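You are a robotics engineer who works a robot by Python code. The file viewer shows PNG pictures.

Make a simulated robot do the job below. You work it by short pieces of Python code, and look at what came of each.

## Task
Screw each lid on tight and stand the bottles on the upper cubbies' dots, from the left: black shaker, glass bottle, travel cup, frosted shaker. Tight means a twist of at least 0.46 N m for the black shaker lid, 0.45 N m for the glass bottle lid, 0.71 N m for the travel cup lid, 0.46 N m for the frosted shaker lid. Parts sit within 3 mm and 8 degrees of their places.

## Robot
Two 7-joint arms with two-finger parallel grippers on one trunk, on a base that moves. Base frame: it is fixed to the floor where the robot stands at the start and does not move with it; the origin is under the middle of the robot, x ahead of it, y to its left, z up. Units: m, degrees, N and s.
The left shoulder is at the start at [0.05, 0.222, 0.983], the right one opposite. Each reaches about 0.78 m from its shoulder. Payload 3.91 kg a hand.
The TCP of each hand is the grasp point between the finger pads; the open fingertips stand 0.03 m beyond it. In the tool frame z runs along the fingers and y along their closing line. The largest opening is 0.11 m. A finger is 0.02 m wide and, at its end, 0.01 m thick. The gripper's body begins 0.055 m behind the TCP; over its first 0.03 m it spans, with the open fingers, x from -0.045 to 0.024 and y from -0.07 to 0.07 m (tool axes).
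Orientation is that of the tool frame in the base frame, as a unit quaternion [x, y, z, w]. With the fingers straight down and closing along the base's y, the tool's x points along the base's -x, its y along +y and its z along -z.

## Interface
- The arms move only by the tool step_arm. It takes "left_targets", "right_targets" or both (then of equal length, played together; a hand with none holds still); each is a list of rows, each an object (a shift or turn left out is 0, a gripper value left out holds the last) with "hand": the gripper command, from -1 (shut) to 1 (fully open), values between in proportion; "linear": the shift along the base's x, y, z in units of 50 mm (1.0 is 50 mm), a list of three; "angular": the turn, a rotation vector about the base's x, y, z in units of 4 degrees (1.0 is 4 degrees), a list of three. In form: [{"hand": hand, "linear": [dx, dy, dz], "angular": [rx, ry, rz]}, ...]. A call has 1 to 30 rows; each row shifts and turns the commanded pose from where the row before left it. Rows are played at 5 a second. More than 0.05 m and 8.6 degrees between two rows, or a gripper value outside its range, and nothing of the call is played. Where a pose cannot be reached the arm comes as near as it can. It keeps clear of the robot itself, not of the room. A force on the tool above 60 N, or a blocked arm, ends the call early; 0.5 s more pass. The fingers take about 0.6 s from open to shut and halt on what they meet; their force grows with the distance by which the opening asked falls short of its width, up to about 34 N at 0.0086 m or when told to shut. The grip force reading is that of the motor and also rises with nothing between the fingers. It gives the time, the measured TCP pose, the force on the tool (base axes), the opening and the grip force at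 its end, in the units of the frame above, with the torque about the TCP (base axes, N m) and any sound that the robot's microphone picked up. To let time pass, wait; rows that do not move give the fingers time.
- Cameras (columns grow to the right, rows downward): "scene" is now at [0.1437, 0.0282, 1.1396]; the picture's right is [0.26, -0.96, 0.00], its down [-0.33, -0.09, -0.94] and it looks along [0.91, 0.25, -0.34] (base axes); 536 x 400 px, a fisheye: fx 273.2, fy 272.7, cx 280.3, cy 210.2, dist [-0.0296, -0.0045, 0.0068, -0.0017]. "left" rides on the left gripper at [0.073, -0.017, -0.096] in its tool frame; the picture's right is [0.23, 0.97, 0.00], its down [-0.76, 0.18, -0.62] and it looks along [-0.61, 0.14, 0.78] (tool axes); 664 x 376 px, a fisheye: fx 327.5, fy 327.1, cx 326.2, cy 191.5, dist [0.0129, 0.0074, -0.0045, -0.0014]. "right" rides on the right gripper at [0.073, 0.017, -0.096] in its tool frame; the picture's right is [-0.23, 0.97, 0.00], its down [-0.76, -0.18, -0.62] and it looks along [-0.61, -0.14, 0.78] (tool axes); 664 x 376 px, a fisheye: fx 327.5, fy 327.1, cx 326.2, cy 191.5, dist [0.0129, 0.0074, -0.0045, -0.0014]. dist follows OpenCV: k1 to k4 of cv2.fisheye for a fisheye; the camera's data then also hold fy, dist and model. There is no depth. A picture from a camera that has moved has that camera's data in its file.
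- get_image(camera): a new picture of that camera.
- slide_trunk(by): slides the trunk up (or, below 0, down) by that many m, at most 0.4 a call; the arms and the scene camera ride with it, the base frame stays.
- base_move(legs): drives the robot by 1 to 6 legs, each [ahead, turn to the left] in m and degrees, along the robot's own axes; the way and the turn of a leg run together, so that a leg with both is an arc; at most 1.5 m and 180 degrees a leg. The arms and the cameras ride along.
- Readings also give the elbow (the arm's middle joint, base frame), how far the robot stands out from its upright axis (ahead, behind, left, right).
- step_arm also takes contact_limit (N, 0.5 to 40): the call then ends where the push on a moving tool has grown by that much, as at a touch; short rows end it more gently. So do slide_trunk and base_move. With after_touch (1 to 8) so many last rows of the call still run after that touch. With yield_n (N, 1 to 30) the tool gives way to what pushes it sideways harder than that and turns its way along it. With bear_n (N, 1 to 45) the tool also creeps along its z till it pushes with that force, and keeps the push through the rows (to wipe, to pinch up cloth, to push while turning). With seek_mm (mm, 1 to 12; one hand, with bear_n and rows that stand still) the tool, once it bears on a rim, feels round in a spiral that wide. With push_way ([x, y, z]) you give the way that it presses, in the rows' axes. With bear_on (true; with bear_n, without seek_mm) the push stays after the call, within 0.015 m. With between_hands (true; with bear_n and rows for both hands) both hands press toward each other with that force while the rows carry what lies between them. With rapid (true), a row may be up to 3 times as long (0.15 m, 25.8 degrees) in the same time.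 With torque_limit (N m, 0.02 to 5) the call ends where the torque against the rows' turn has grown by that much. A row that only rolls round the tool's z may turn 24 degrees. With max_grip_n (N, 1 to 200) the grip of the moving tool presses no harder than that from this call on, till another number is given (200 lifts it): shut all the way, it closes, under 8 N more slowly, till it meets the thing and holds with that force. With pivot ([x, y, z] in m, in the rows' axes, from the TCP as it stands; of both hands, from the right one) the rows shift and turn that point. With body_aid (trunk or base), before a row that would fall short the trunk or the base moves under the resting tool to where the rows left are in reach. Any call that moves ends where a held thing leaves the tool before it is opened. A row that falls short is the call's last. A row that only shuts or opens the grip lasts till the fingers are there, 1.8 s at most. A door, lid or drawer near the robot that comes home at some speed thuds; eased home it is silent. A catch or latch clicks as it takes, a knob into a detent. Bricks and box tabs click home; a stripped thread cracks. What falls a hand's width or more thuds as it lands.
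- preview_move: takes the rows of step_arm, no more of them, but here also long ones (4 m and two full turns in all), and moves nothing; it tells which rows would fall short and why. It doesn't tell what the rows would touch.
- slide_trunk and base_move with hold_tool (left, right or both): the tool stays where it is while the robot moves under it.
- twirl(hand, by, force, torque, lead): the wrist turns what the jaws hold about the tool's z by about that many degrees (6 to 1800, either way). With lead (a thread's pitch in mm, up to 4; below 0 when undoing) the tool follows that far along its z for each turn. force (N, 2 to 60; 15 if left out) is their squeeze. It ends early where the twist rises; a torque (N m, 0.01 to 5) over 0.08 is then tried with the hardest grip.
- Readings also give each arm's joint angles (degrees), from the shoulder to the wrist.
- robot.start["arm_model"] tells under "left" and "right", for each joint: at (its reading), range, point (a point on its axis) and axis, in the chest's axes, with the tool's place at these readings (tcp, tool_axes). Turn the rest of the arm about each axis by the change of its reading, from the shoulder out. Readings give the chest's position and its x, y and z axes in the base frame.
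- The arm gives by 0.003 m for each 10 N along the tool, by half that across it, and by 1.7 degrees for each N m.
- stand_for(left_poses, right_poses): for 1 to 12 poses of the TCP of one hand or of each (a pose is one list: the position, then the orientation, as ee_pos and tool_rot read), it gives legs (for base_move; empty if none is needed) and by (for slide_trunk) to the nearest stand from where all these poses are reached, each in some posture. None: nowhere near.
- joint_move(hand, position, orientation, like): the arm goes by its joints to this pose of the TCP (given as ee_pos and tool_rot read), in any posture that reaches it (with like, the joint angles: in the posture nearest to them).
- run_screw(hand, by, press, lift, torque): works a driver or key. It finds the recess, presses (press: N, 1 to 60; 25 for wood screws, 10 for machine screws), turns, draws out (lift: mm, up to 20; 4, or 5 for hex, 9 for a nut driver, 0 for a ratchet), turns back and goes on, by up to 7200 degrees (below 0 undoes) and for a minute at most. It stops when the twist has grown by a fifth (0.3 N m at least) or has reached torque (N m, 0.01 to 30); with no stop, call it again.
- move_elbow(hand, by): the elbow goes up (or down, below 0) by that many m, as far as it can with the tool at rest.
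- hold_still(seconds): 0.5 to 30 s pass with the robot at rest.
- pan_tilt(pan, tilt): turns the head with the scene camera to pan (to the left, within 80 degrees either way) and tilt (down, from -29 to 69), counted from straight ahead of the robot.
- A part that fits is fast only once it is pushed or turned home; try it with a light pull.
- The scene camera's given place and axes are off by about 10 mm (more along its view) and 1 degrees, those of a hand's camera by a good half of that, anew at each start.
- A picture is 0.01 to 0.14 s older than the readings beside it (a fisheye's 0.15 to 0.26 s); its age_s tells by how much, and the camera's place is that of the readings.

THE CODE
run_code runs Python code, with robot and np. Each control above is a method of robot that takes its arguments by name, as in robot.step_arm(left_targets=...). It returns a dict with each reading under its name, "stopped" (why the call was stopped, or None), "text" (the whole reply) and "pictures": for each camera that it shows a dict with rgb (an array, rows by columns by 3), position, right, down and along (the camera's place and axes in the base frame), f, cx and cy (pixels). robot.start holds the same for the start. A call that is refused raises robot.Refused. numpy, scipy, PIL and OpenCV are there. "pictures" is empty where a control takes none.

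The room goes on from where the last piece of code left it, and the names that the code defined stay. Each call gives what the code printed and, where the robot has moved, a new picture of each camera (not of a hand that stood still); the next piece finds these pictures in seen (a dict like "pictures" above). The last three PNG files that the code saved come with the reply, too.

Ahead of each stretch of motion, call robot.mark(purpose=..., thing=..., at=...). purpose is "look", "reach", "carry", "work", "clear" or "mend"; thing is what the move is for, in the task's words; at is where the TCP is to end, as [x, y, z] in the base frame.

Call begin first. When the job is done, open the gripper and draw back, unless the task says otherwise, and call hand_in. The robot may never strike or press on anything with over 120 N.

Request:
begin()

```text
The code runs in /workdir/runs/start0.
time: 0.0
left_ee_pos: [0.3582, 0.3545, 0.938]
left_tool_rot: [0.0, 1.0, 0.0, 0.0]
left_force: [-0.7, -0.2, -0.1]
left_wrist_torque: [-0.03, -0.04, 0.0]
left_gripper_width: 0.1101
left_grasp_force: 0.0
left_joint angles: [96.7, 74.6, -68.6, 111.0, 102.5, -115.2, 39.6]
left_elbow: [0.147, 0.5049, 1.0011]
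right_ee_pos: [0.3979, -0.0653, 0.9634]
right_tool_rot: [0.0, 1.0, 0.0, -0.001]
right_force: [0.5, 1.1, 0.0]
right_wrist_torque: [-0.04, -0.01, 0.03]
right_gripper_width: 0.1098
right_grasp_force: 0.0
right_joint angles: [106.8, 24.7, -78.4, 97.1, -71.9, 106.0, -103.4]
right_elbow: [0.3154, -0.3288, 1.0685]
trunk travel left (down, up): [-0.225, 0.257]
robot x, y, heading: [-0.0008, -0.0034, 0.0]
stands out: [0.443, 0.293, 0.57, 0.391]
chest position: [-0.0006, -0.0002, 0.9834]
chest axes: [[1.0, 0.0, 0.0], [0.0, 1.0, 0.0], [0.0, 0.0, 1.0]]
head pan, tilt: [15.2, 19.7]
at 0 s; pictures: scene, right, left
```

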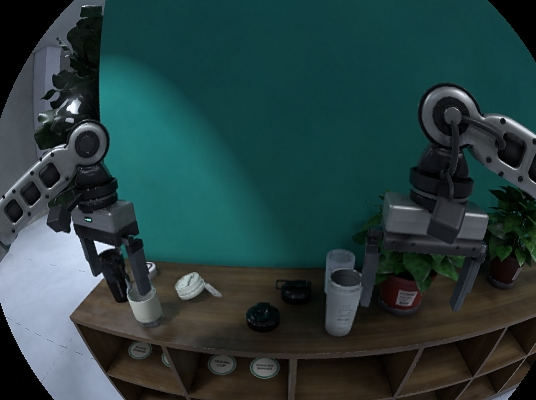

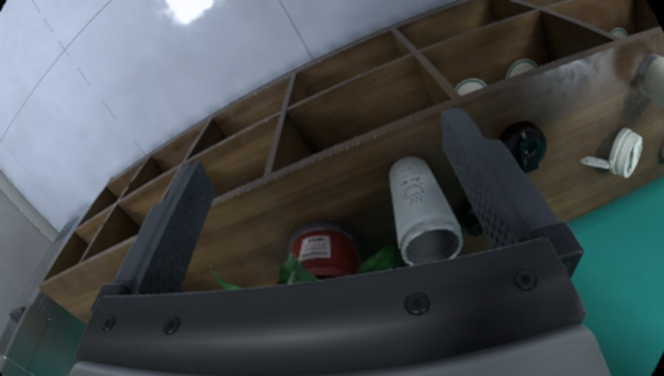

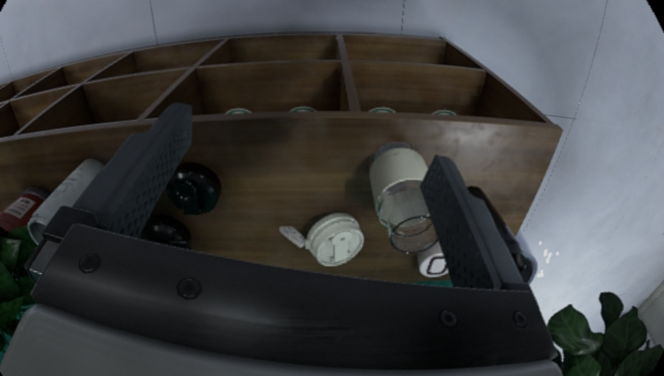

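```python
import numpy as np, cv2, json
from PIL import Image
s=robot.start
print(s.keys())
for k,v in s.items():
    if k not in('pictures','text'): print(k,v)
for c,p in s['pictures'].items():
    print(c,{k:v for k,v in p.items() if k!='rgb'})
def up(p,name,box=None,sc=3):
    im=p['rgb'] if isinstance(p,dict) else p
    if box: im=im[box[1]:box[3],box[0]:box[2]]
    Image.fromarray(cv2.resize(im,None,fx=sc,fy=sc,interpolation=cv2.INTER_CUBIC)).save(name)
up(s['pictures']['scene'],'a.png',(50,220,400,400),4)
up(s['pictures']['left'],'b.png',None,2)
up(s['pictures']['right'],'c.png',None,2)
```

```text
dict_keys(['stopped', 'text', 'time', 'left_ee_pos', 'left_tool_rot', 'left_force', 'left_wrist_torque', 'left_gripper_width', 'left_grasp_force', 'left_joint angles', 'left_elbow', 'right_ee_pos', 'right_tool_rot', 'right_force', 'right_wrist_torque', 'right_gripper_width', 'right_grasp_force', 'right_joint angles', 'right_elbow', 'trunk travel left (down, up)', 'robot x, y, heading', 'stands out', 'chest position', 'chest axes', 'head pan, tilt', 'pictures', 'arm_model'])
stopped None
time 0.0
left_ee_pos [0.3582, 0.3545, 0.938]
left_tool_rot [0.0, 1.0, 0.0, 0.0]
left_force [-0.7, -0.2, -0.1]
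left_wrist_torque [-0.03, -0.04, 0.0]
left_gripper_width 0.1101
left_grasp_force 0.0
left_joint angles [96.7, 74.6, -68.6, 111.0, 102.5, -115.2, 39.6]
left_elbow [0.147, 0.5049, 1.0011]
right_ee_pos [0.3979, -0.0653, 0.9634]
right_tool_rot [0.0, 1.0, 0.0, -0.001]
right_force [0.5, 1.1, 0.0]
right_wrist_torque [-0.04, -0.01, 0.03]
right_gripper_width 0.1098
right_grasp_force 0.0
right_joint angles [106.8, 24.7, -78.4, 97.1, -71.9, 106.0, -103.4]
right_elbow [0.3154, -0.3288, 1.0685]
trunk travel left (down, up) [-0.225, 0.257]
robot x, y, heading [-0.0008, -0.0034, 0.0]
stands out [0.443, 0.293, 0.57, 0.391]
chest position [-0.0006, -0.0002, 0.9834]
chest axes [[1.0, 0.0, 0.0], [0.0, 1.0, 0.0], [0.0, 0.0, 1.0]]
head pan, tilt [15.2, 19.7]
arm_model {'left': {'at': [96.72, 74.61, -68.6, 111.02, 102.55, -115.17, 39.56], 'range': [[-66.0, 170.0], [-23.0, 147.0], [-147.0, 147.0], [2.0, 144.0], [-164.0, 164.0], [-115.0, 115.0], [-172.0, 172.0]], 'point': [[0.05, 0.1578, 0.0], [0.05, 0.2222, 0.0], [0.0735, 0.3083, 0.0028], [0.1454, 0.5042, 0.0186], [0.2207, 0.4673, 0.0617], [0.3574, 0.3544, 0.145], [0.3574, 0.3544, 0.09]], 'axis': [[0.0, -1.0, 0.0], [-0.117, 0.0, 0.9931], [-0.2636, -0.9641, -0.0311], [0.4583, -0.0968, -0.8835], [-0.6978, 0.5765, -0.4252], [-0.6369, -0.7709, 0.0], [0.0001, -0.0001, 1.0]], 'slides': [False, False, False, False, False, False, False], 'tcp': [0.3574, 0.3544, -0.045], 'tool_axes': [[-1.0, 0.0001, 0.0001], [0.0001, 1.0, 0.0001], [-0.0001, 0.0001, -1.0]]}, 'right': {'at': [106.77, 24.67, -78.39, 97.06, -71.94, 106.03, -103.44], 'range': [[-66.0, 170.0], [-23.0, 147.0], [-147.0, 147.0], [2.0, 144.0], [-164.0, 164.0], [-115.0, 115.0], [-172.0, 172.0]], 'point': [[0.05, -0.1578, 0.0], [0.05, -0.2222, 0.0], [0.1277, -0.2595, 0.0234], [0.3156, -0.3287, 0.0842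], [0.3543, -0.2486, 0.1157], [0.3982, -0.0656, 0.1697], [0.3982, -0.0656, 0.1147]], 'axis': [[0.0, -1.0, 0.0], [0.2885, 0.0, -0.9575], [0.87, -0.4175, 0.2622], [-0.3631, -0.1829, 0.9136], [0.2239, 0.9347, 0.2761], [-0.9725, 0.2331, -0.0005], [0.0005, -0.0001, -1.0]], 'slides': [False, False, False, False, False, False, False], 'tcp': [0.3983, -0.0656, -0.0203], 'tool_axes': [[-1.0, 0.0007, -0.0005], [0.0007, 1.0, -0.0001], [0.0005, -0.0001, -1.0]]}}
scene {'position': array([0.1437, 0.0282, 1.1396]), 'right': array([ 0.2623, -0.965 ,  0.    ]), 'down': array([-0.325 , -0.0883, -0.9416]), 'along': array([ 0.9086,  0.247 , -0.3368]), 'f': 273.2, 'cx': 280.3, 'cy': 210.2, 'fy': 272.7, 'dist': array([-0.0296, -0.0045,  0.0068, -0.0017]), 'model': 'fisheye', 'age_s': 0.17}
right {'position': array([ 0.3246, -0.0474,  1.0597]), 'right': array([ 2.280e-01,  9.737e-01, -1.000e-04]), 'down': array([ 0.7613, -0.1783,  0.6234]), 'along': array([ 0.607 , -0.1422, -0.7819]), 'f': 327.5, 'cx': 326.2, 'cy': 191.5, 'fy': 327.1, 'dist': array([ 0.0129,  0.0074, -0.0045, -0.0014]), 'model': 'fisheye', 'age_s': 0.177}
left {'position': array([0.2834, 0.3364, 1.0342]), 'right': array([-2.291e-01,  9.734e-01, -8.000e-04]), 'down': array([0.76  , 0.1794, 0.6247]), 'along': array([ 0.6083,  0.1425, -0.7809]), 'f': 327.5, 'cx': 326.2, 'cy': 191.5, 'fy': 327.1, 'dist': array([ 0.0129,  0.0074, -0.0045, -0.0014]), 'model': 'fisheye', 'age_s': 0.21}
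at 0 s; pictures: a.png, b.png, c.png
```

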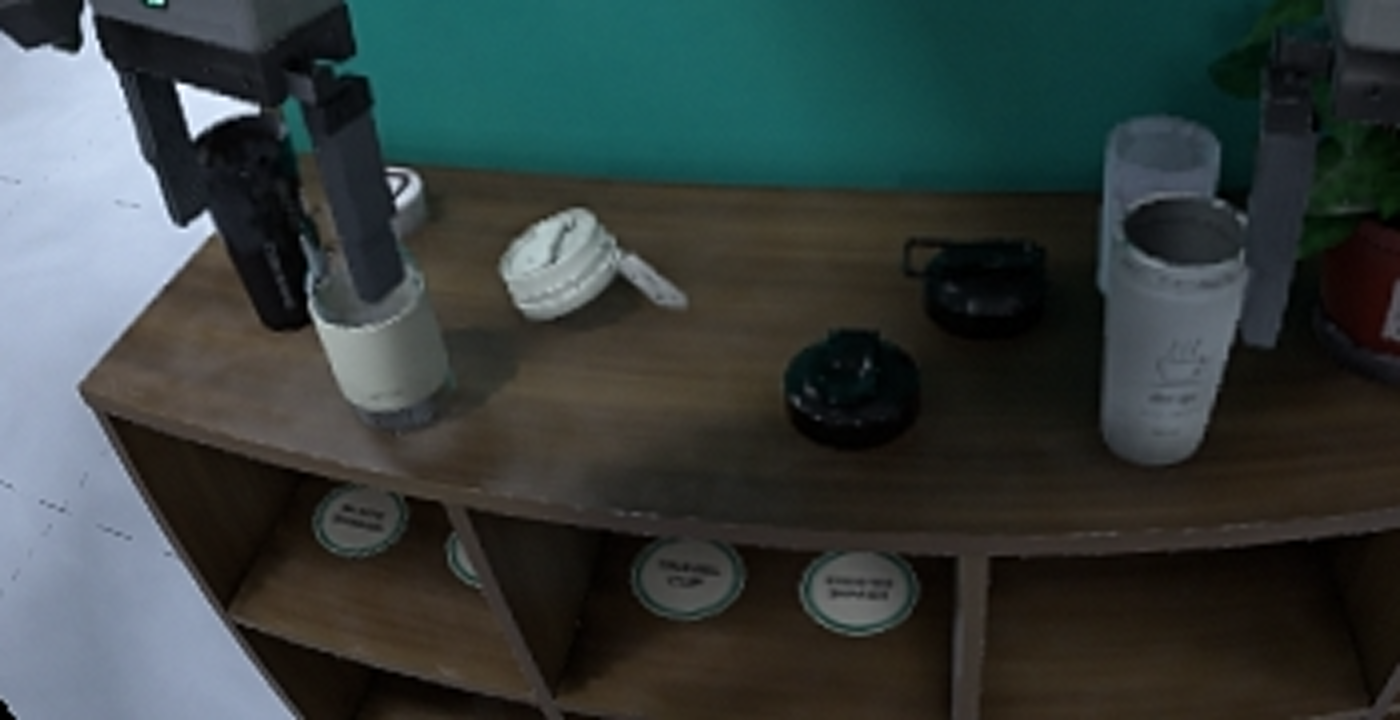

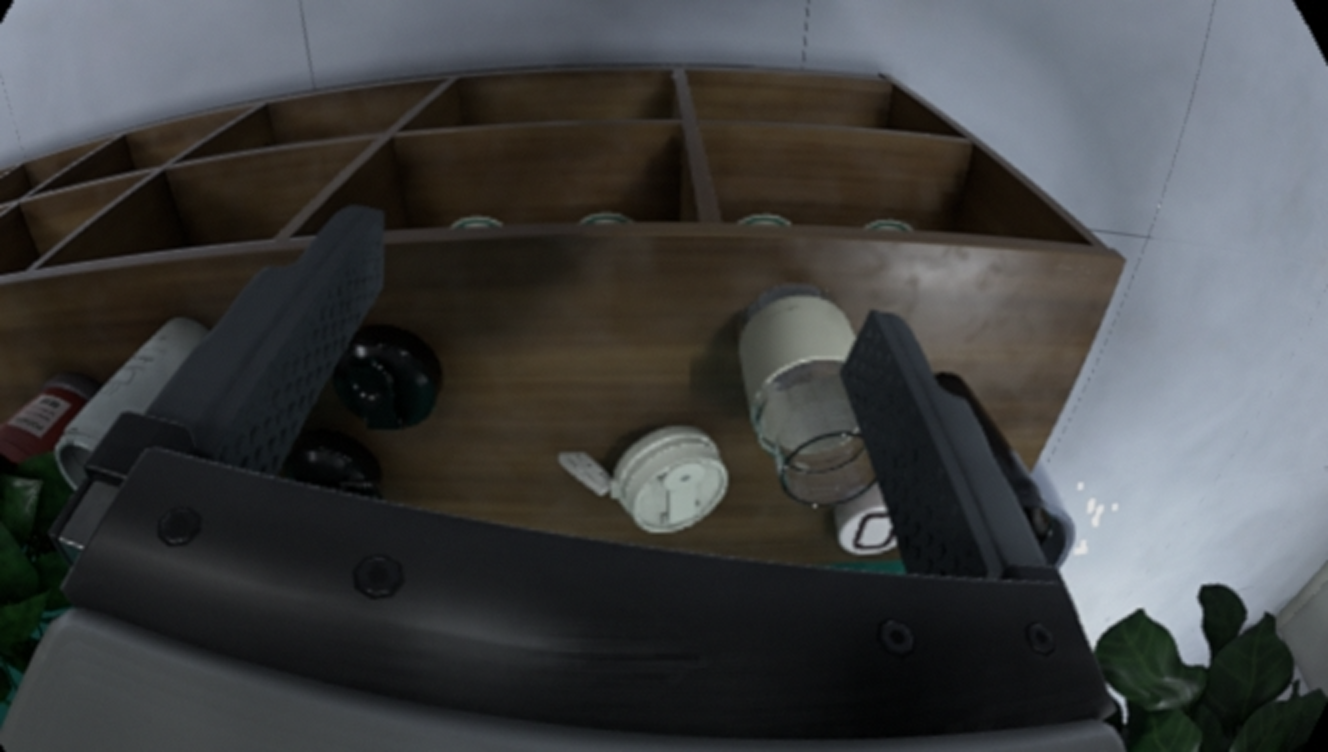

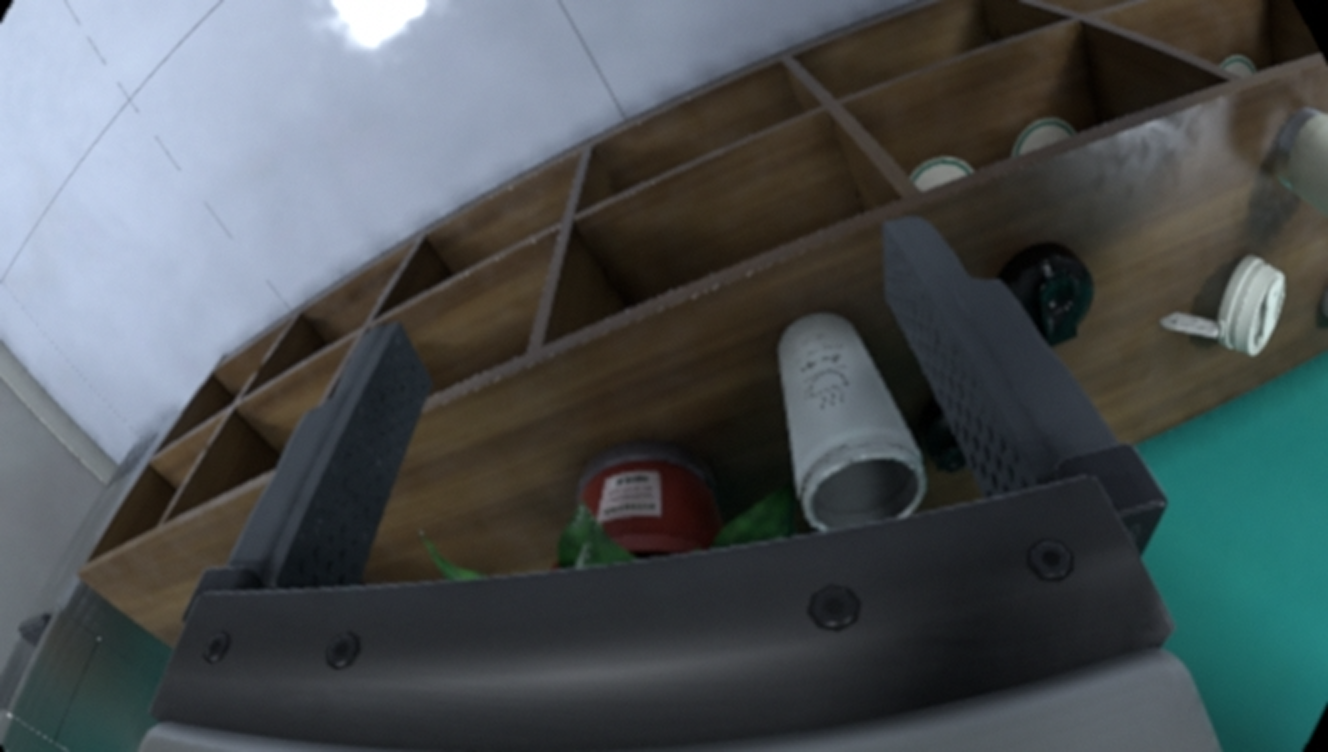

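```python
from scipy.spatial.transform import Rotation as Rot
from scipy.optimize import least_squares
np.set_printoptions(precision=4,suppress=True,linewidth=160)
def KD(p): return np.array([[p['f'],0,p['cx']],[0,p['fy'],p['cy']],[0,0,1.]]),np.array(p['dist'],float)
def CR(p):
    R=np.array([p['right'],p['down'],p['along']],float).T
    u,_,vt=np.linalg.svd(R); return u@vt
def ray(p,uv):
    uv=np.array(uv,float); k=p['dist']
    x=(uv[...,0]-p['cx'])/p['f']; y=(uv[...,1]-p['cy'])/p['fy']
    td=np.hypot(x,y)+1e-12; t=td.copy()
    for i in range(10):
        f=t*(1+k[0]*t**2+k[1]*t**4+k[2]*t**6+k[3]*t**8)-td
        t=t-f/(1+3*k[0]*t**2+5*k[1]*t**4+7*k[2]*t**6+9*k[3]*t**8)
    d=np.stack([np.sin(t)*x/td,np.sin(t)*y/td,np.cos(t)],-1)
    return d@CR(p).T
def proj(p,X):
    d=(np.array(X,float)-p['position'])@CR(p); k=p['dist']
    r=np.hypot(d[...,0],d[...,1])+1e-12; t=np.arctan2(r,d[...,2])
    td=t*(1+k[0]*t**2+k[1]*t**4+k[2]*t**6+k[3]*t**8)
    return np.stack([p['cx']+p['f']*td*d[...,0]/r,p['cy']+p['fy']*td*d[...,1]/r],-1)
def onz(p,uv,z):
    d=ray(p,uv); return p['position']+d*((z-p['position'][2])/d[...,2])[...,None]
def onx(p,uv,x):
    d=ray(p,uv); return p['position']+d*((x-p['position'][0])/d[...,0])[...,None]
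def tri(*obs):
    A=np.zeros((3,3));b=np.zeros(3)
    for p,uv in obs:
        d=ray(p,uv);M=np.eye(3)-np.outer(d,d);A+=M;b+=M@p['position']
    X=np.linalg.solve(A,b)
    return X,[np.round(proj(p,X)-np.array(uv),1) for p,uv in obs]
P0=s['pictures']; S0,L0,R0=P0['scene'],P0['left'],P0['right']
def sa(u,v): return ((u+.5)/4-.5+50,(v+.5)/4-.5+220)
def h2(u,v): return ((u+.5)/2-.5,(v+.5)/2-.5)
print('top left front corner',tri((S0,sa(82,385)),(L0,h2(1124,258))))
print('divider 1 top',tri((S0,sa(455,500)),(L0,h2(708,222)),(R0,h2(1232,80))))
print('divider 2 top',tri((S0,sa(972,553)),(L0,h2(290,238)),(R0,h2(910,196))))
print('shelf left corner',tri((S0,sa(228,615)),(L0,h2(972,140))))
print('shelf div1',tri((S0,sa(545,705)),(L0,h2(688,119)),(R0,h2(1080,18))))
print('lid green',tri((S0,sa(850,385)),(L0,h2(385,378)),(R0,h2(1046,292))))
print('lid cream',tri((S0,sa(558,263)),(L0,h2(670,478)),(R0,h2(1252,305))))
print('strap end',tri((S0,sa(685,302)),(L0,h2(562,456)),(R0,h2(1163,322))))
print('cup top',tri((S0,sa(1186,229)),(R0,h2(863,495))))
print('lid small',tri((S0,sa(395,190)),(L0,h2(875,530))))
def rect(p,name,z,x0,x1,y0,y1,res=0.001,gain=1.0):
    ys=np.arange(y1,y0,-res); xs=np.arange(x1,x0,-res)
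    X,Y=np.meshgrid(xs,ys,indexing='ij')
    uv=proj(p,np.stack([X,Y,np.full_like(X,z)],-1)).astype(np.float32)
    im=cv2.remap(p['rgb'],uv[...,0],uv[...,1],cv2.INTER_CUBIC)
    im=(255*(im/255.)**gain).astype(np.uint8)
    if name: Image.fromarray(im).save(name)
    return im
```

```text
top left front corner (array([0.3691, 0.6724, 0.7032]), [array([-1.9, -0. ]), array([-3.8,  1.6])])
divider 1 top (array([0.4616, 0.4122, 0.632 ]), [array([-0.6,  4.7]), array([-2.9,  5. ]), array([3.5, 2.4])])
divider 2 top (array([0.5398, 0.1059, 0.6212]), [array([0.3, 5.3]), array([-2.2,  4.9]), array([4. , 2.4])])
shelf left corner (array([0.3806, 0.6794, 0.4352]), [array([-1.9,  0.5]), array([-2.9,  2.1])])
shelf div1 (array([0.4576, 0.4084, 0.3898]), [array([-0.1,  3.5]), array([-2.1,  3.3]), array([3.1, 1.3])])
lid green (array([0.6161, 0.2036, 0.6701]), [array([-0.2,  5. ]), array([-1.8,  3.8]), array([3. , 3.6])])
lid cream (array([0.653 , 0.4347, 0.6875]), [array([-0.4,  4.1]), array([-1.3,  4.9]), array([1.7, 1.7])])
strap end (array([0.679 , 0.3493, 0.6569]), [array([-0.5,  4.1]), array([-1.4,  4.2]), array([1.7, 2.2])])
cup top (array([0.6325, 0.0136, 0.8155]), [array([1.6, 3.1]), array([4.5, 4.5])])
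lid small (array([0.7036, 0.6446, 0.6738]), [array([-1.6,  3.2]), array([-2.3,  6.3])])
at 0 s; pictures: none, as the robot has not moved
```

```python
LOG=[]  # (tag, cam, picture, readings)
def keep(tag,r,pics):
    rd={k:v for k,v in r.items() if k not in('pictures','text','arm_model')}
    for c,p in pics.items(): LOG.append(dict(tag=tag,cam=c,p=p,r=rd))
keep('start',s,P0)
robot.mark(purpose='look',thing='bottles, lids and dots',at=list(s['left_ee_pos']))
r=robot.pan_tilt(pan=25,tilt=48)
print(r['text'])
g=robot.get_image(camera='scene'); print(g.keys())
S1=g['pictures']['scene']; keep('tilt',r,{'scene':S1})
print({k:v for k,v in S1.items() if k!='rgb'})
def upg(p,name,box=None,sc=3,gam=0.65):
    im=p['rgb'] if isinstance(p,dict) else p
    if box: im=im[box[1]:box[3],box[0]:box[2]]
    im=cv2.resize(im,None,fx=sc,fy=sc,interpolation=cv2.INTER_CUBIC)
    Image.fromarray((255*(im/255.)**gam).astype(np.uint8)).save(name)
upg(S1,'a.png',None,3)
```

```text
time: 1.3
left_ee_pos: [0.3582, 0.3545, 0.938]
left_tool_rot: [0.0, 1.0, 0.0, 0.0]
left_force: [-0.3, -0.1, 0.2]
left_wrist_torque: [-0.03, -0.04, 0.0]
left_gripper_width: 0.1101
left_grasp_force: 0.1
left_joint angles: [96.7, 74.6, -68.6, 111.0, 102.5, -115.2, 39.6]
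left_elbow: [0.147, 0.5049, 1.0011]
right_ee_pos: [0.3979, -0.0653, 0.9634]
right_tool_rot: [0.0, 1.0, 0.0, -0.001]
right_force: [-0.9, -0.4, 0.2]
right_wrist_torque: [0.0, 0.0, 0.02]
right_gripper_width: 0.1098
right_grasp_force: 0.1
right_joint angles: [106.8, 24.7, -78.4, 97.1, -71.9, 106.0, -103.4]
right_elbow: [0.3154, -0.3288, 1.0685]
trunk travel left (down, up): [-0.225, 0.257]
robot x, y, heading: [-0.0008, -0.0034, 0.0]
stands out: [0.443, 0.293, 0.57, 0.391]
chest position: [-0.0006, -0.0002, 0.9834]
chest axes: [[1.0, 0.0, 0.0], [0.0, 1.0, 0.0], [0.0, 0.0, 1.0]]
head pan, tilt: [24.9, 47.9]
dict_keys(['stopped', 'text', 'taken', 'pictures'])
{'position': array([0.1208, 0.0375, 1.0903]), 'right': array([ 0.4212, -0.9069,  0.    ]), 'down': array([-0.6728, -0.3125, -0.6706]), 'along': array([ 0.6082,  0.2825, -0.7419]), 'f': 273.2, 'cx': 280.3, 'cy': 210.2, 'fy': 272.7, 'dist': array([-0.0296, -0.0045,  0.0068, -0.0017]), 'model': 'fisheye', 'age_s': 0.168}
at 1 s; pictures: scene, a.png
```

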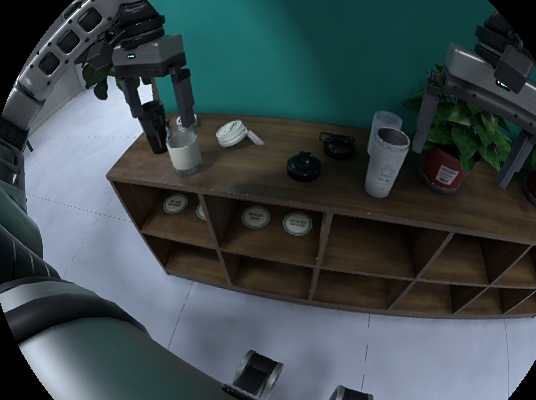

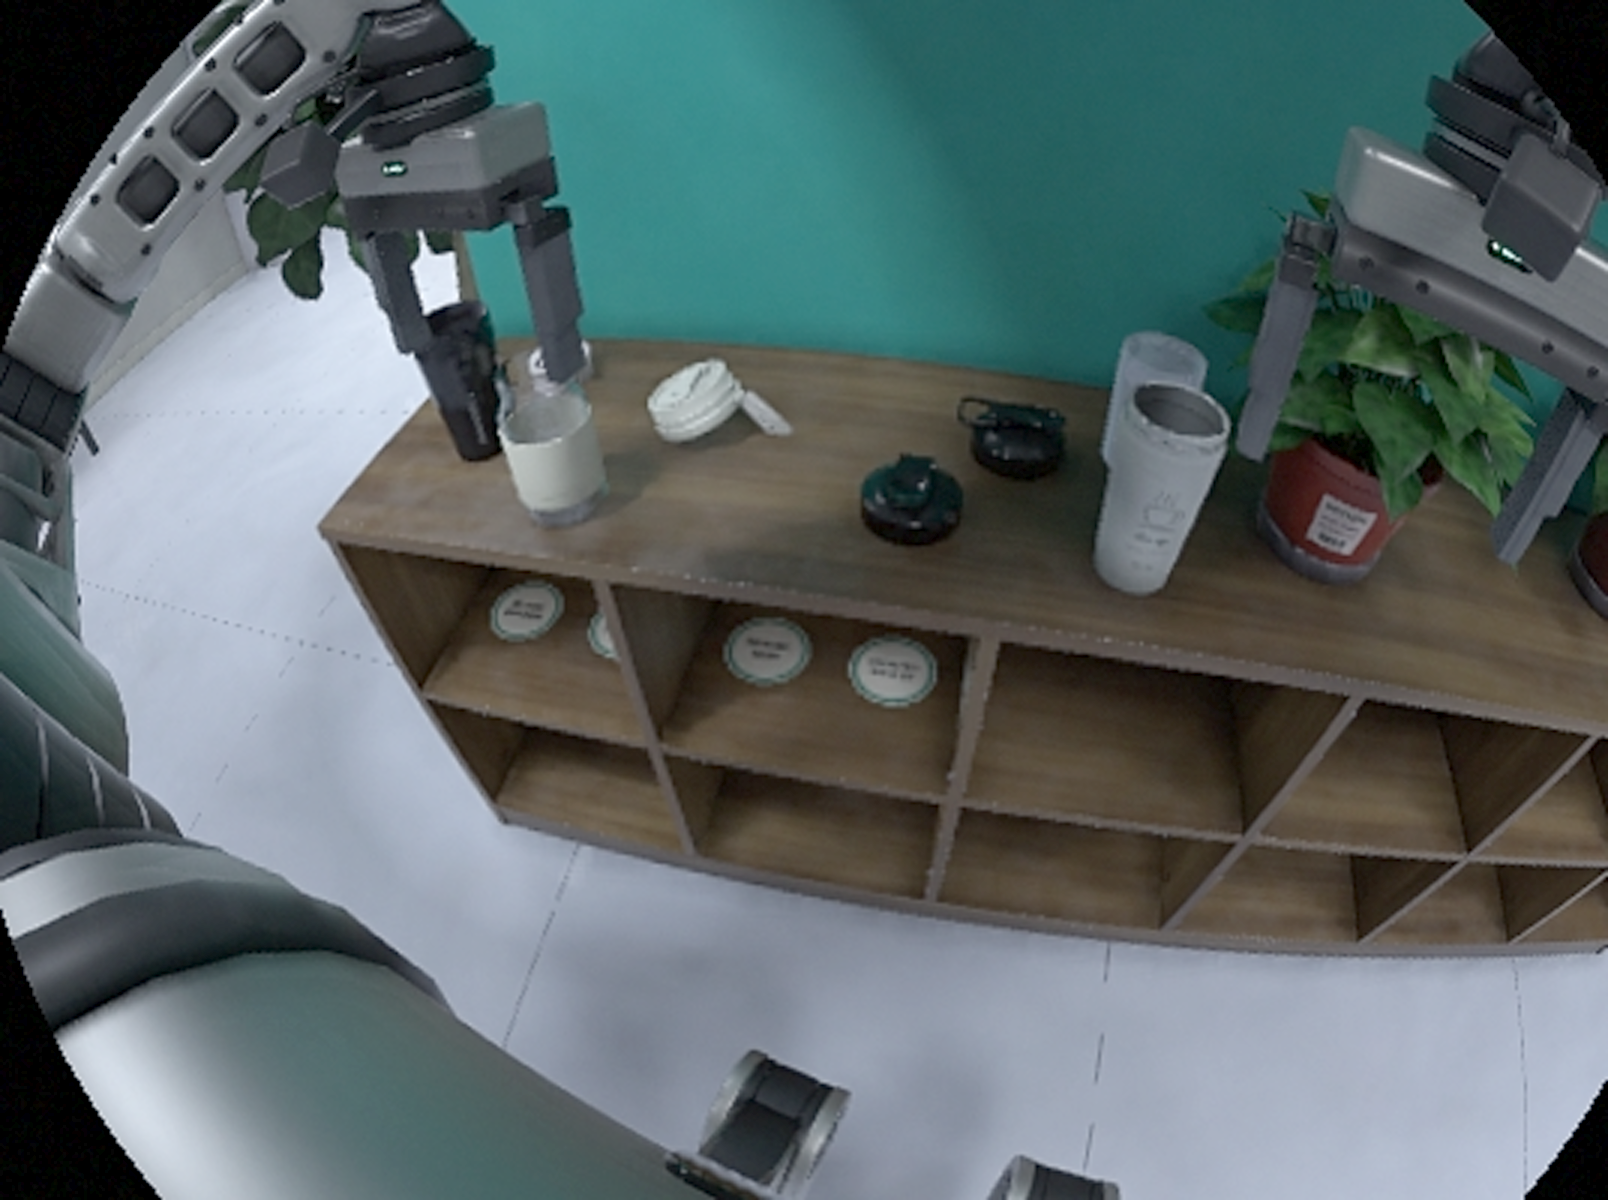

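```python
def zoom(p,name,box,sc=8,gam=0.65,pts=None,curves=None,step=10,ret=False):
    im=p['rgb'] if isinstance(p,dict) else p
    x0,y0,x1,y1=[int(round(b)) for b in box]
    M=np.array([[1/sc,0,x0],[0,1/sc,y0]],float)
    o=cv2.warpAffine(im,M,(int((x1-x0)*sc),int((y1-y0)*sc)),flags=cv2.INTER_CUBIC|cv2.WARP_INVERSE_MAP)
    o=np.ascontiguousarray((255*(o/255.)**gam).astype(np.uint8))
    if step:
        for x in range((x0//step+1)*step,x1,step):
            X=int((x-x0)*sc); cv2.line(o,(X,0),(X,8),(255,255,0),1); cv2.putText(o,str(x),(X-12,20),0,0.38,(255,255,0),1)
        for y in range((y0//step+1)*step,y1,step):
            Y=int((y-y0)*sc); cv2.line(o,(0,Y),(8,Y),(255,255,0),1); cv2.putText(o,str(y),(10,Y+4),0,0.38,(255,255,0),1)
    cols=[(255,0,0),(0,255,0),(255,0,255),(255,160,0),(0,200,255)]
    if pts is not None:
        for q in np.array(pts).reshape(-1,2):
            cv2.drawMarker(o,(int(round((q[0]-x0)*sc)),int(round((q[1]-y0)*sc))),(255,0,0),cv2.MARKER_CROSS,9,1)
    if curves is not None:
        for i,c in enumerate(curves):
            c=(np.array(c)-[x0,y0])*sc
            for q in c:
                if np.all(np.abs(q)<1e4): cv2.circle(o,(int(round(q[0]*4)),int(round(q[1]*4))),4,cols[i%5],-1,cv2.LINE_AA,2)
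    if ret: return o
    Image.fromarray(o).save(name)
zoom(S1,'a.png',(95,85,285,235),8)
zoom(S1,'b.png',(270,95,460,245),8)
zoom(L0,'c.png',(150,130,560,300),4)
print(onz(S1,(260,355),0.4),onz(S1,(260,355),0.5))
```

```text
[0.2254 0.1416 0.4   ] [0.2102 0.1265 0.5   ]
at 1 s; pictures: a.png, b.png, c.png
```

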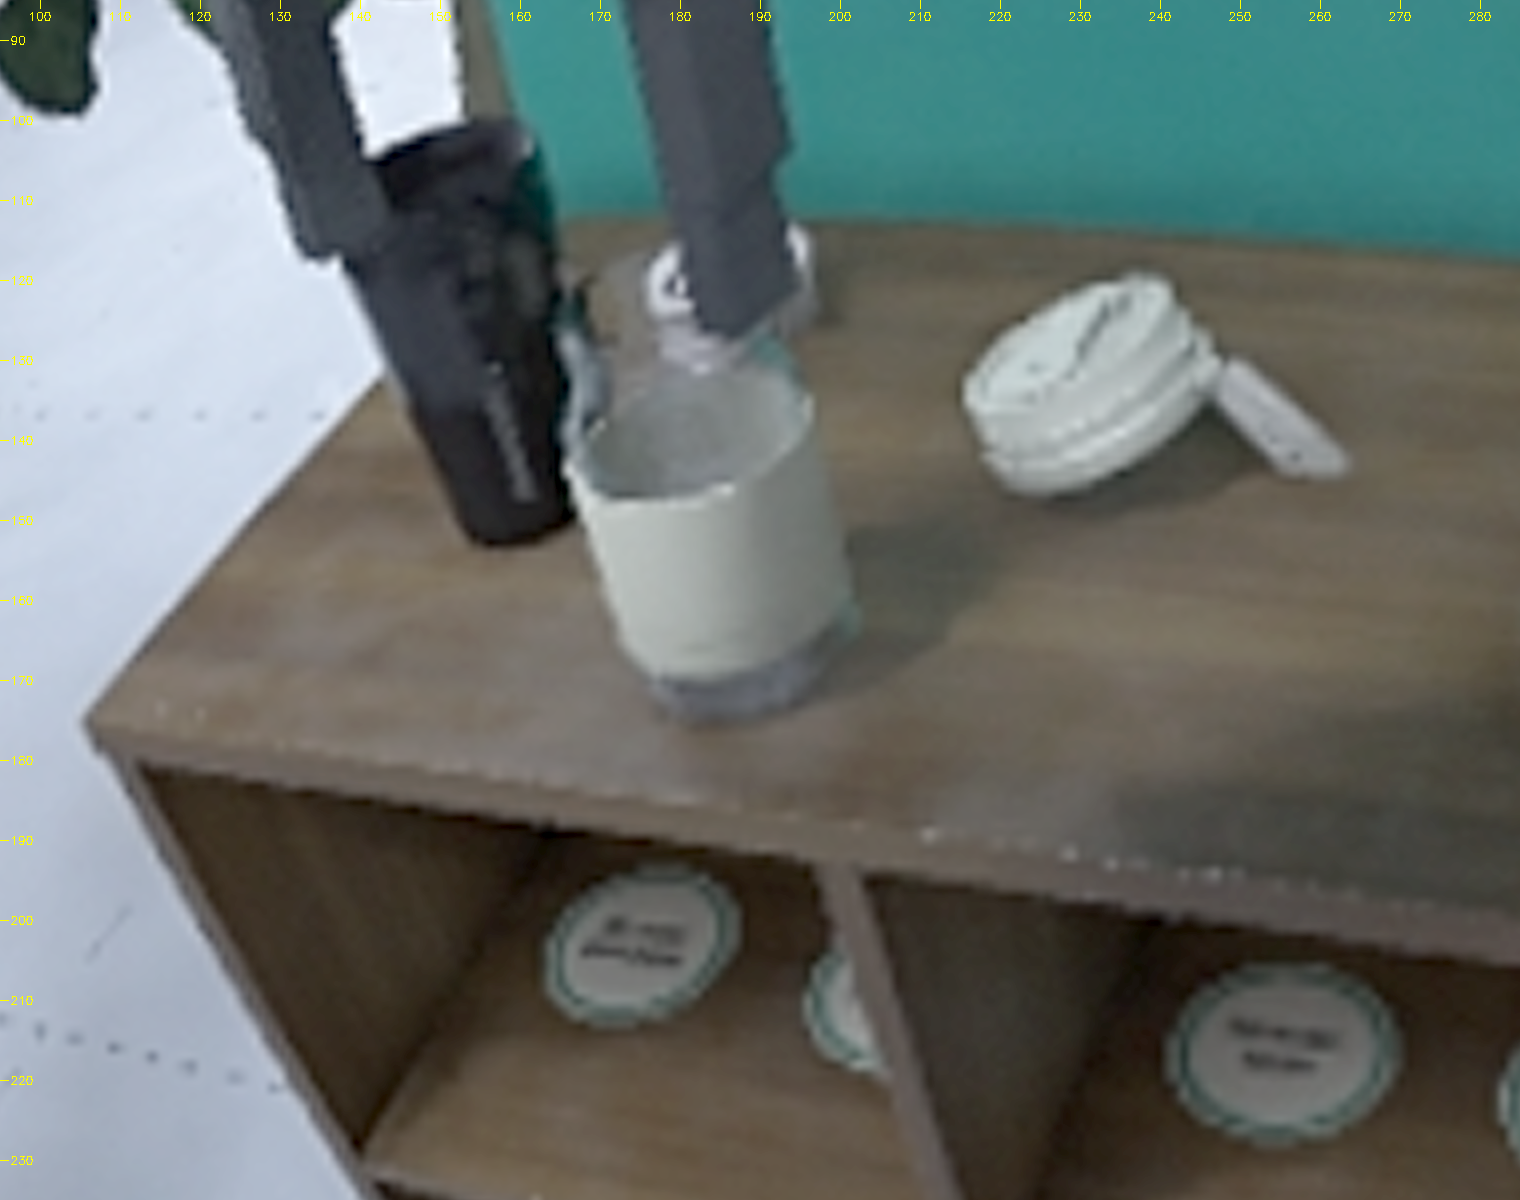

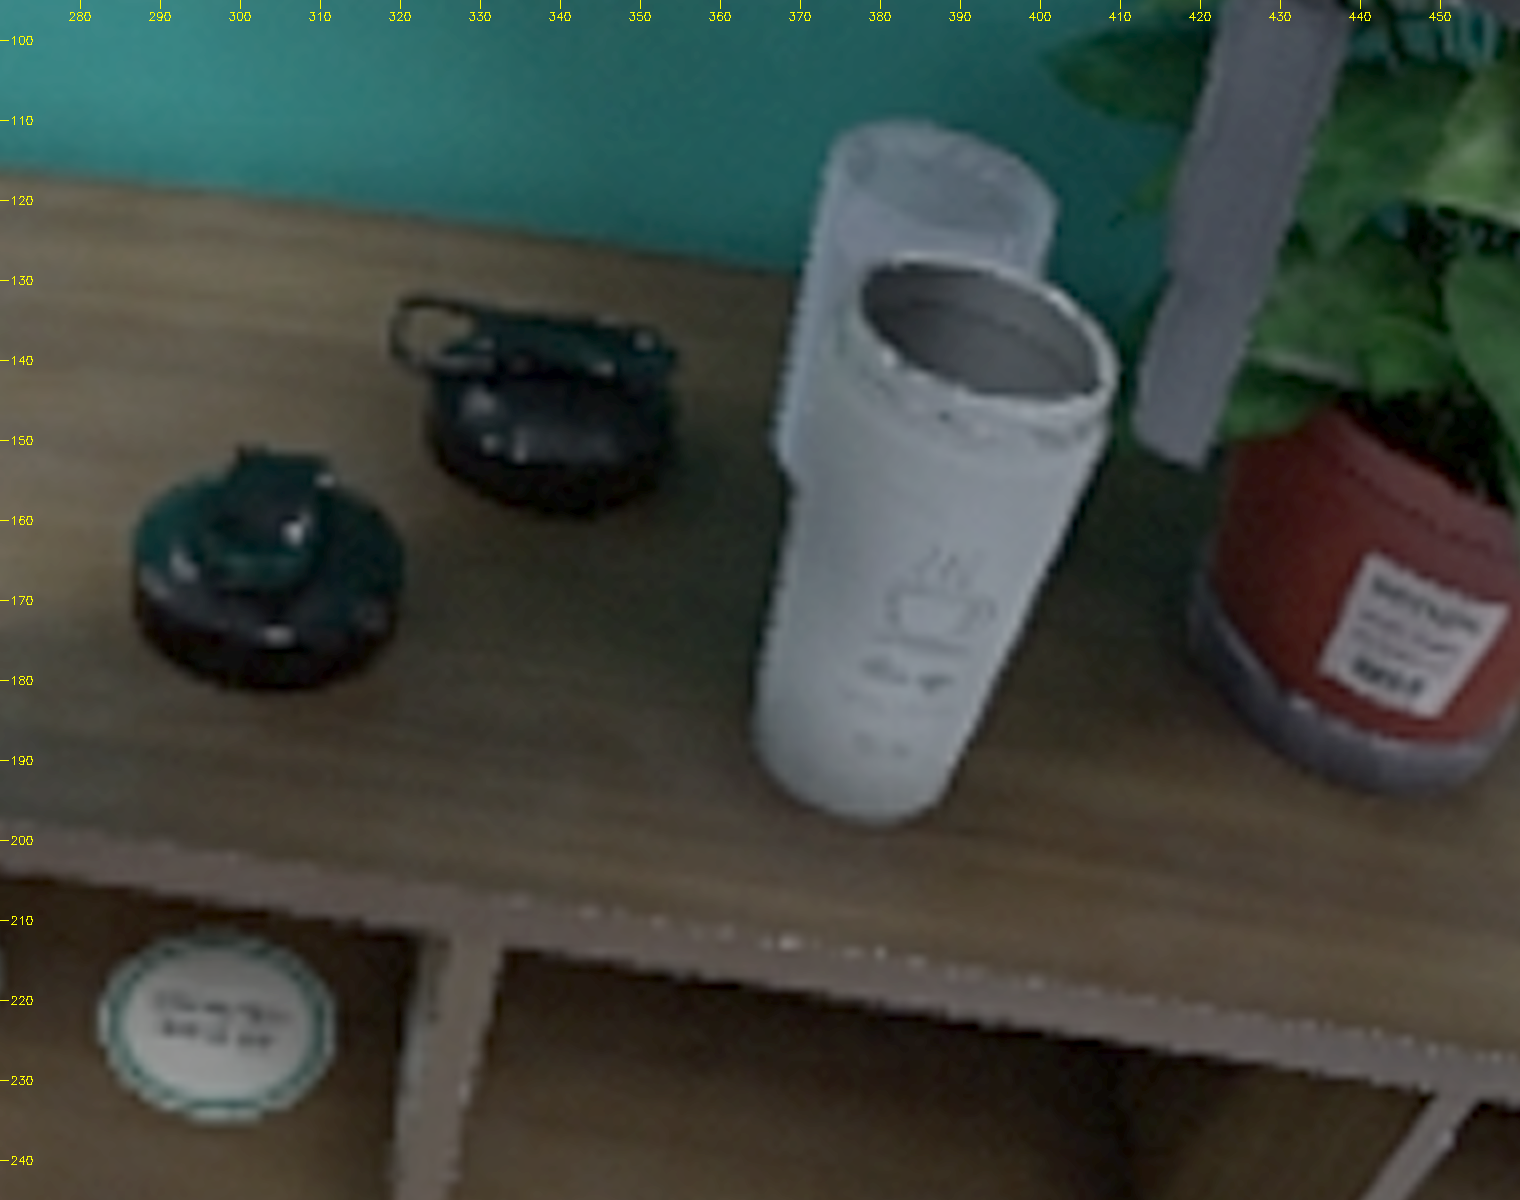

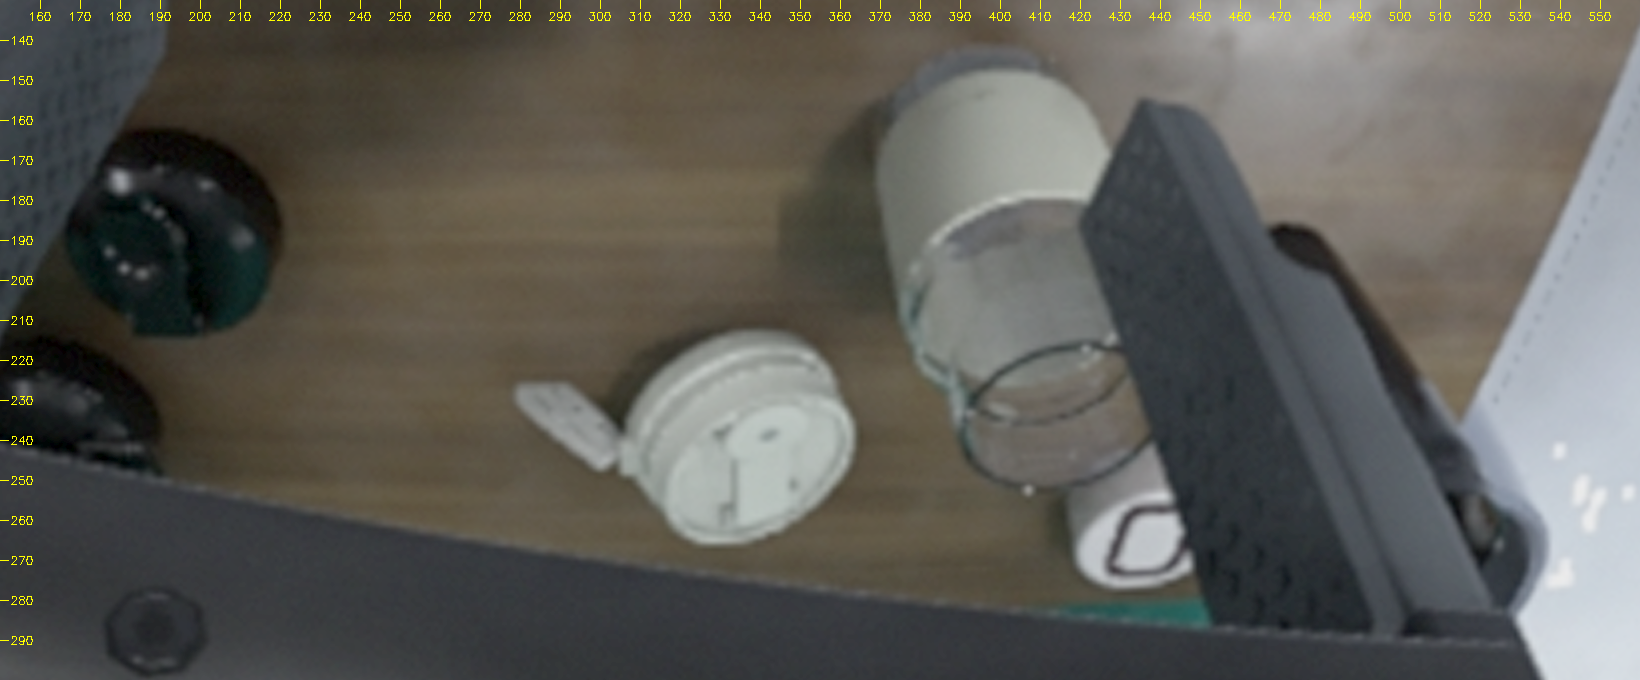

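```python
def corr(p,c):
    R=CR(p); q=dict(p)
    q['position']=p['position']+R@c[3:6]
    R2=R@Rot.from_rotvec(c[:3]).as_matrix()
    q['right'],q['down'],q['along']=R2[:,0],R2[:,1],R2[:,2]
    return q
def s3(u,v): return ((u+.5)/3-.5,(v+.5)/3-.5)
# shelf model: yaw a, front u0, v of left face vl, div v1,v2,v3, ztop, zunder, zmid
def SH(a,u,v,z): return np.array([np.cos(a)*u-np.sin(a)*v,np.sin(a)*u+np.cos(a)*v,z])
obs=[('scene',S1,'c0',(105.6,175)),('scene',S0,'c0',sa(80,385)),('left',L0,'c0',h2(1126,259)),
 ('scene',S1,'t1',(199.6,193.6)),('scene',S0,'t1',sa(456,503)),('left',L0,'t1',h2(709,222)),('right',R0,'t1',h2(1232,80)),
 ('scene',S1,'t2',(329.5,212.7)),('scene',S0,'t2',sa(973,556)),('left',L0,'t2',h2(287,237)),('right',R0,'t2',h2(910,196)),
 ('scene',S1,'t3',(452,232)),('right',R0,'t3',h2(534,353)),('left',L0,'t3',h2(32,268)),
 ('scene',S1,'m1',s3(655,748)),('scene',S0,'m1',sa(545,708)),('left',L0,'m1',h2(688,119)),('right',R0,'m1',h2(1080,17)),
 ('scene',S1,'m2',s3(953,801)),('left',L0,'m2',h2(392,132)),('right',R0,'m2',h2(832,103)),
 ('scene',S1,'m3',s3(1249,840)),('right',R0,'m3',h2(569,218)),('left',L0,'m3',h2(163,167)),
 ('scene',S1,'strap',(263.5,142.8)),('scene',S0,'strap',sa(688,303)),('left',L0,'strap',(278.7,227.5)),('right',R0,'strap',h2(1161,322)),
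 ('scene',S1,'cuptop',(393,136)),('scene',S0,'cuptop',sa(1186,229)),('right',R0,'cuptop',h2(863,495)),
 ('scene',S1,'rf1',(417,151.5)),('scene',S1,'rf2',s3(1505,556)),('scene',S1,'lf1',(187.5,124)),('scene',S1,'lf2',(136.5,116)),
]
def model(x):
    a,u0,vl,v1,v2,v3,zt,zu,zm=x[18:27]
    D=dict(c0=SH(a,u0,vl,zt),t1=SH(a,u0,v1,zu),t2=SH(a,u0,v2,zu),t3=SH(a,u0,v3,zu),m1=SH(a,u0,v1,zm),m2=SH(a,u0,v2,zm),m3=SH(a,u0,v3,zm),strap=x[27:30],cuptop=x[30:33])
    D['rf1']=np.array([0.3979-0.005,-0.0653+0.06,0.9334]);D['rf2']=np.array([0.3979-0.005,-0.0653-0.06,0.9334])
    D['lf1']=np.array([0.3582-0.003,0.3545-0.06,0.908]);D['lf2']=np.array([0.3582-0.003,0.3545+0.06,0.908])
    return D
ci={'scene':0,'left':6,'right':12}
def res(x):
    D=model(x);o=[]
    for c,p,n,uv in obs:
        w=1/0.8 if n[1]!='f' else 1/3.
        o+=list(w*(proj(corr(p,x[ci[c]:ci[c]+6]),D[n])-uv))
    for c,k in(('scene',1),('left',.6),('right',.6)):
        o+=list(x[ci[c]:ci[c]+3]/(0.012*k))+list(x[ci[c]+3:ci[c]+6]/(0.007*k))
    return np.array(o)
x0=np.r_[np.zeros(18),0.28,0.55,0.55,0.27,-0.04,-0.35,0.65,0.63,0.39,0.68,0.35,0.65,0.63,0.01,0.81]
f=least_squares(res,x0,loss='soft_l1');x=f.x
sd=np.sqrt(np.diag(np.linalg.inv(f.jac.T@f.jac)))
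print(x[:18].reshape(3,6));print(np.degrees(x[18]),x[18:],sd[18:])
for o,e in zip(obs,f.fun[:2*len(obs)].reshape(-1,2)): print(o[0],o[2],e.round(1),end='; ')
CAL={c:x[ci[c]:ci[c]+6].copy() for c in ci}; A=x[18];U0=x[19];ZT=x[24];ZM=x[26]
def sf(X):
    X=np.array(X);return np.array([np.cos(A)*X[0]+np.sin(A)*X[1]-U0,-np.sin(A)*X[0]+np.cos(A)*X[1],X[2]])
c1=corr(S1,CAL['scene'])
print()
for n,uv,z in [('dot1',(175.3,203),ZM+.007),('dot3',(255.4,216.3),ZM+.007),('dot4',(297.3,223.2),ZM+.007),('lidA',(303.5,170),ZT+.01),('lidB',(339,149),ZT+.01),('cup',(377.5,188),ZT),('glass',(187,165),ZT),('black',(160,146.5),ZT),('lids',(188,124),ZT+.01),('back',(280,116.5),ZT),('cream',(231,133),ZT+0.03)]:
    print(n,sf(onz(c1,uv,z)))
```

```text
[[-0.012  -0.0002 -0.0008 -0.0004  0.0011 -0.0088]
 [-0.0076  0.0065  0.0001  0.0016  0.004   0.0004]
 [-0.0125 -0.0009 -0.0001  0.0033 -0.0016 -0.0017]]
13.384689549226955 [ 0.2336  0.5533  0.6511  0.3054 -0.0223 -0.3559  0.6347  0.6126  0.353   0.6864  0.3537  0.6489  0.6462  0.0147  0.8016] [0.0042 0.006  0.0109 0.0052 0.0036 0.0066 0.0074 0.007  0.0105 0.0076 0.0048 0.0068 0.0109 0.0025 0.0076]
scene c0 [-0.1 -0.2]; scene c0 [-1.3  0.4]; left c0 [-0.4  0.2]; scene t1 [ 1.7 -0.3]; scene t1 [-0.1  1. ]; left t1 [ 0.3 -0.6]; right t1 [ 0.1 -0.1]; scene t2 [-0.3 -0.1]; scene t2 [-0.   0.2]; left t2 [-1.2  0.2]; right t2 [ 0.8 -0.6]; scene t3 [ 0.6 -0.1]; right t3 [ 0.3 -1.6]; left t3 [-0.3  1. ]; scene m1 [ 0.2 -0. ]; scene m1 [ 0.8 -0.9]; left m1 [1.1 0.5]; right m1 [-0.3 -0. ]; scene m2 [0.1 0.3]; left m2 [-0.   0.3]; right m2 [-0.1  0.6]; scene m3 [-0.5  0. ]; right m3 [-1.   1.9]; left m3 [ 1.1 -0.6]; scene strap [0.2 0.2]; scene strap [-0.5 -0.4]; left strap [-0.  -0.3]; right strap [0.  0.3]; scene cuptop [ 0.1 -0.1]; scene cuptop [-0.1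  0.3]; right cuptop [0.  0.1]; scene rf1 [-0.6 -0.5]; scene rf2 [-0.6 -0.2]; scene lf1 [-0.4  0.4]; scene lf2 [-0. -0.]; 
dot1 [0.1572 0.5459 0.36  ]
dot3 [0.1567 0.218  0.36  ]
dot4 [0.1556 0.068  0.36  ]
lidA [0.1033 0.0566 0.6447]
lidB [ 0.2206 -0.0309  0.6447]
cup [ 0.0896 -0.1397  0.6347]
glass [0.0788 0.3802 0.6347]
black [0.1552 0.5222 0.6347]
lids [0.2802 0.477  0.6447]
back [0.3876 0.1766 0.6347]
cream [0.2099 0.2887 0.6647]
at 1 s; pictures: none, as the robot has not moved
```

```python
AM=s['arm_model']
def fk(h,q,pts=False):
    m=AM[h];R=np.eye(3);t=np.zeros(3);P=[]
    for i in range(7):
        a=np.array(m['axis'][i]);a=a/np.linalg.norm(a);p=np.array(m['point'][i])
        P.append(R@p+t)
        Ri=Rot.from_rotvec(a*np.radians(q[i]-m['at'][i])).as_matrix()
        t=R@(p-Ri@p)+t;R=R@Ri
    T=R@np.array(m['tcp'])+t;Rt=R@np.array(m['tool_axes']).T
    return (T,Rt,np.array(P)) if pts else (T,Rt)
def ik(h,T,Rt,q0,w=0.002):
    rg=np.array(AM[h]['range'])
    def r(q):
        a,b=fk(h,q)
        return np.r_[(a-T)*1000,Rot.from_matrix(b@Rt.T).as_rotvec()*300,w*(q-q0)*np.array([3,3,3,1,1,3,.3])]
    f=least_squares(r,np.clip(q0,rg[:,0]+1,rg[:,1]-1),bounds=(rg[:,0],rg[:,1]),max_nfev=60)
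    return f.x,np.linalg.norm(f.fun[:6])
def Rz(a): return Rot.from_euler('z',a,degrees=True).as_matrix()
def Ry(a): return Rot.from_euler('y',a,degrees=True).as_matrix()
RDOWN=np.diag([-1.,1,-1])           # camera towards -x
RSIDE=np.array([[0,0,1.],[0,-1,0],[1,0,0]]) # z ahead, camera up
def down(yaw): return Rz(yaw)@RDOWN
def side(yaw,pitch=0): return Rz(yaw)@Ry(pitch)@RSIDE
def test(h,stand,wvz,R,q0,tag=''):
    d,v,zc=stand
    T=np.array([wvz[0]+d,wvz[1]-v,wvz[2]-zc])
    q,e=ik(h,T,R,np.array(q0,float));P=fk(h,q,True)[2]
    print(tag,h,q.round(0),'err %.1f'%e,'elbow',(P[3]+[-d,v,zc]).round(2));return q
qL=s['left_joint angles'];qR=s['right_joint angles']
for st in [(0.35,0.2,0.983)]:
    test('left',st,(0.21,0.29,0.68),Rot.from_euler('x',-25,degrees=True).as_matrix()@down(90),[70,30,-50,60,60,-80,110],'cream')
    test('left',st,(0.07,0.19,0.84),down(90),[90,50,-60,90,80,-100,110],'screw')
    test('left',st,(0.10,0.057,0.67),down(90),[70,30,-50,60,60,-80,110],'lidA')
    test('left',st,(0.22,-0.03,0.67),down(90),[70,30,-50,60,60,-80,110],'lidB')
    test('right',st,(0.22,-0.03,0.67),down(90),[70,30,-50,60,-60,80,-110],'lidB')
    test('right',st,(0.07,0.19,0.84),down(0),qR,'screw')
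    test('right',st,(0.09,-0.14,0.705),side(0),[20,20,-20,90,0,0,0],'cup')
    test('right',st,(-0.03,-0.14,0.705),side(0),[20,20,-20,90,0,0,0],'cup pre')
    test('right',st,(0.24,-0.15,0.705),side(0),[20,20,-20,90,0,0,0],'frost')
    test('right',st,(0.07,0.19,0.705),side(35),[20,20,-20,90,0,0,0],'hold')
    test('right',st,(0.08,0.38,0.705),side(45),[20,20,-20,90,0,0,0],'hold glass')
    test('left',st,(0.155,0.52,0.705),side(0),[20,20,-20,90,0,0,0],'black')
for st in [(0.52,0.2,0.76)]:
    test('right',st,(0.157,0.218,0.43),side(15),[20,20,-20,60,0,0,0],'dot3')
    test('right',st,(-0.06,0.16,0.44),side(15),[20,20,-20,60,0,0,0],'dot3pre')
    test('right',st,(0.157,0.068,0.43),side(0),[20,20,-20,60,0,0,0],'dot4')
    test('right',st,(-0.06,0.068,0.44),side(0),[20,20,-20,60,0,0,0],'dot4pre')
    test('left',st,(0.157,0.546,0.43),side(0),[20,20,-20,60,0,0,0],'dot1')
```

```text
cream left [ 60.  19. -56.  59.  76. -80. 119.] err 0.0 elbow [-0.05  0.5   0.85]
screw left [ 90.  12. -81.  91.  90. -99. 169.] err 0.0 elbow [-0.    0.47  0.99]
lidA left [ 67. -19. -77.  46.  60. -88. 153.] err 0.0 elbow [-0.05  0.31  0.88]
lidB left [ 76. -23. -90.  31.  78. -71. 145.] err 108.2 elbow [-0.04  0.29  0.92]
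lidB right [ 105.   25. -147.   98. -114.   36. -172.] err 149.5 elbow [-0.03 -0.14  1.04]
screw right [  92.   16.  -84.   94.  -87.   96. -102.] err 0.0 elbow [-0.01 -0.09  1.  ]
cup right [-23.  45.  -9. 112. -80. -25. -60.] err 0.0 elbow [-0.36 -0.23  0.78]
cup pre right [ -53.   40.    5.  124. -109.  -29.  -38.] err 0.0 elbow [-0.47 -0.21  0.83]
frost right [ 14.  41. -27.  83. -76. -18. -59.] err 0.0 elbow [-0.23 -0.21  0.76]
hold right [  -2.   22.  -41.  111.  -50.  -11. -115.] err 0.0 elbow [-0.29 -0.12  0.7 ]
hold glass right [  14.   -3.  -56.   85.  -54.  -12. -116.] err 0.0 elbow [-0.22  0.01  0.7 ]
black left [ -3.  46. -23. 103. -69. -27. -68.] err 0.0 elbow [-0.29  0.63  0.77]
dot3 right [  46.  -14.  -40.   18. -131.  -29.  -24.] err 0.0 elbow [-0.25  0.06  0.57]
dot3pre right [  1.  16. -45.  98. -82. -30. -86.] err 0.0 elbow [-0.45 -0.09  0.47]
dot4 right [ 37.   7. -45.  46. -90. -31. -55.] err 0.0 elbow [-0.28 -0.04  0.53]
dot4pre right [  0.  24. -44. 102. -77. -46. -83.] err 0.0 elbow [-0.45 -0.13  0.48]
dot1 left [  37.   27.  -42.   42. -124.  -23.   -8.] err 0.0 elbow [-0.29  0.55  0.55]
at 1 s; pictures: none, as the robot has not moved
```

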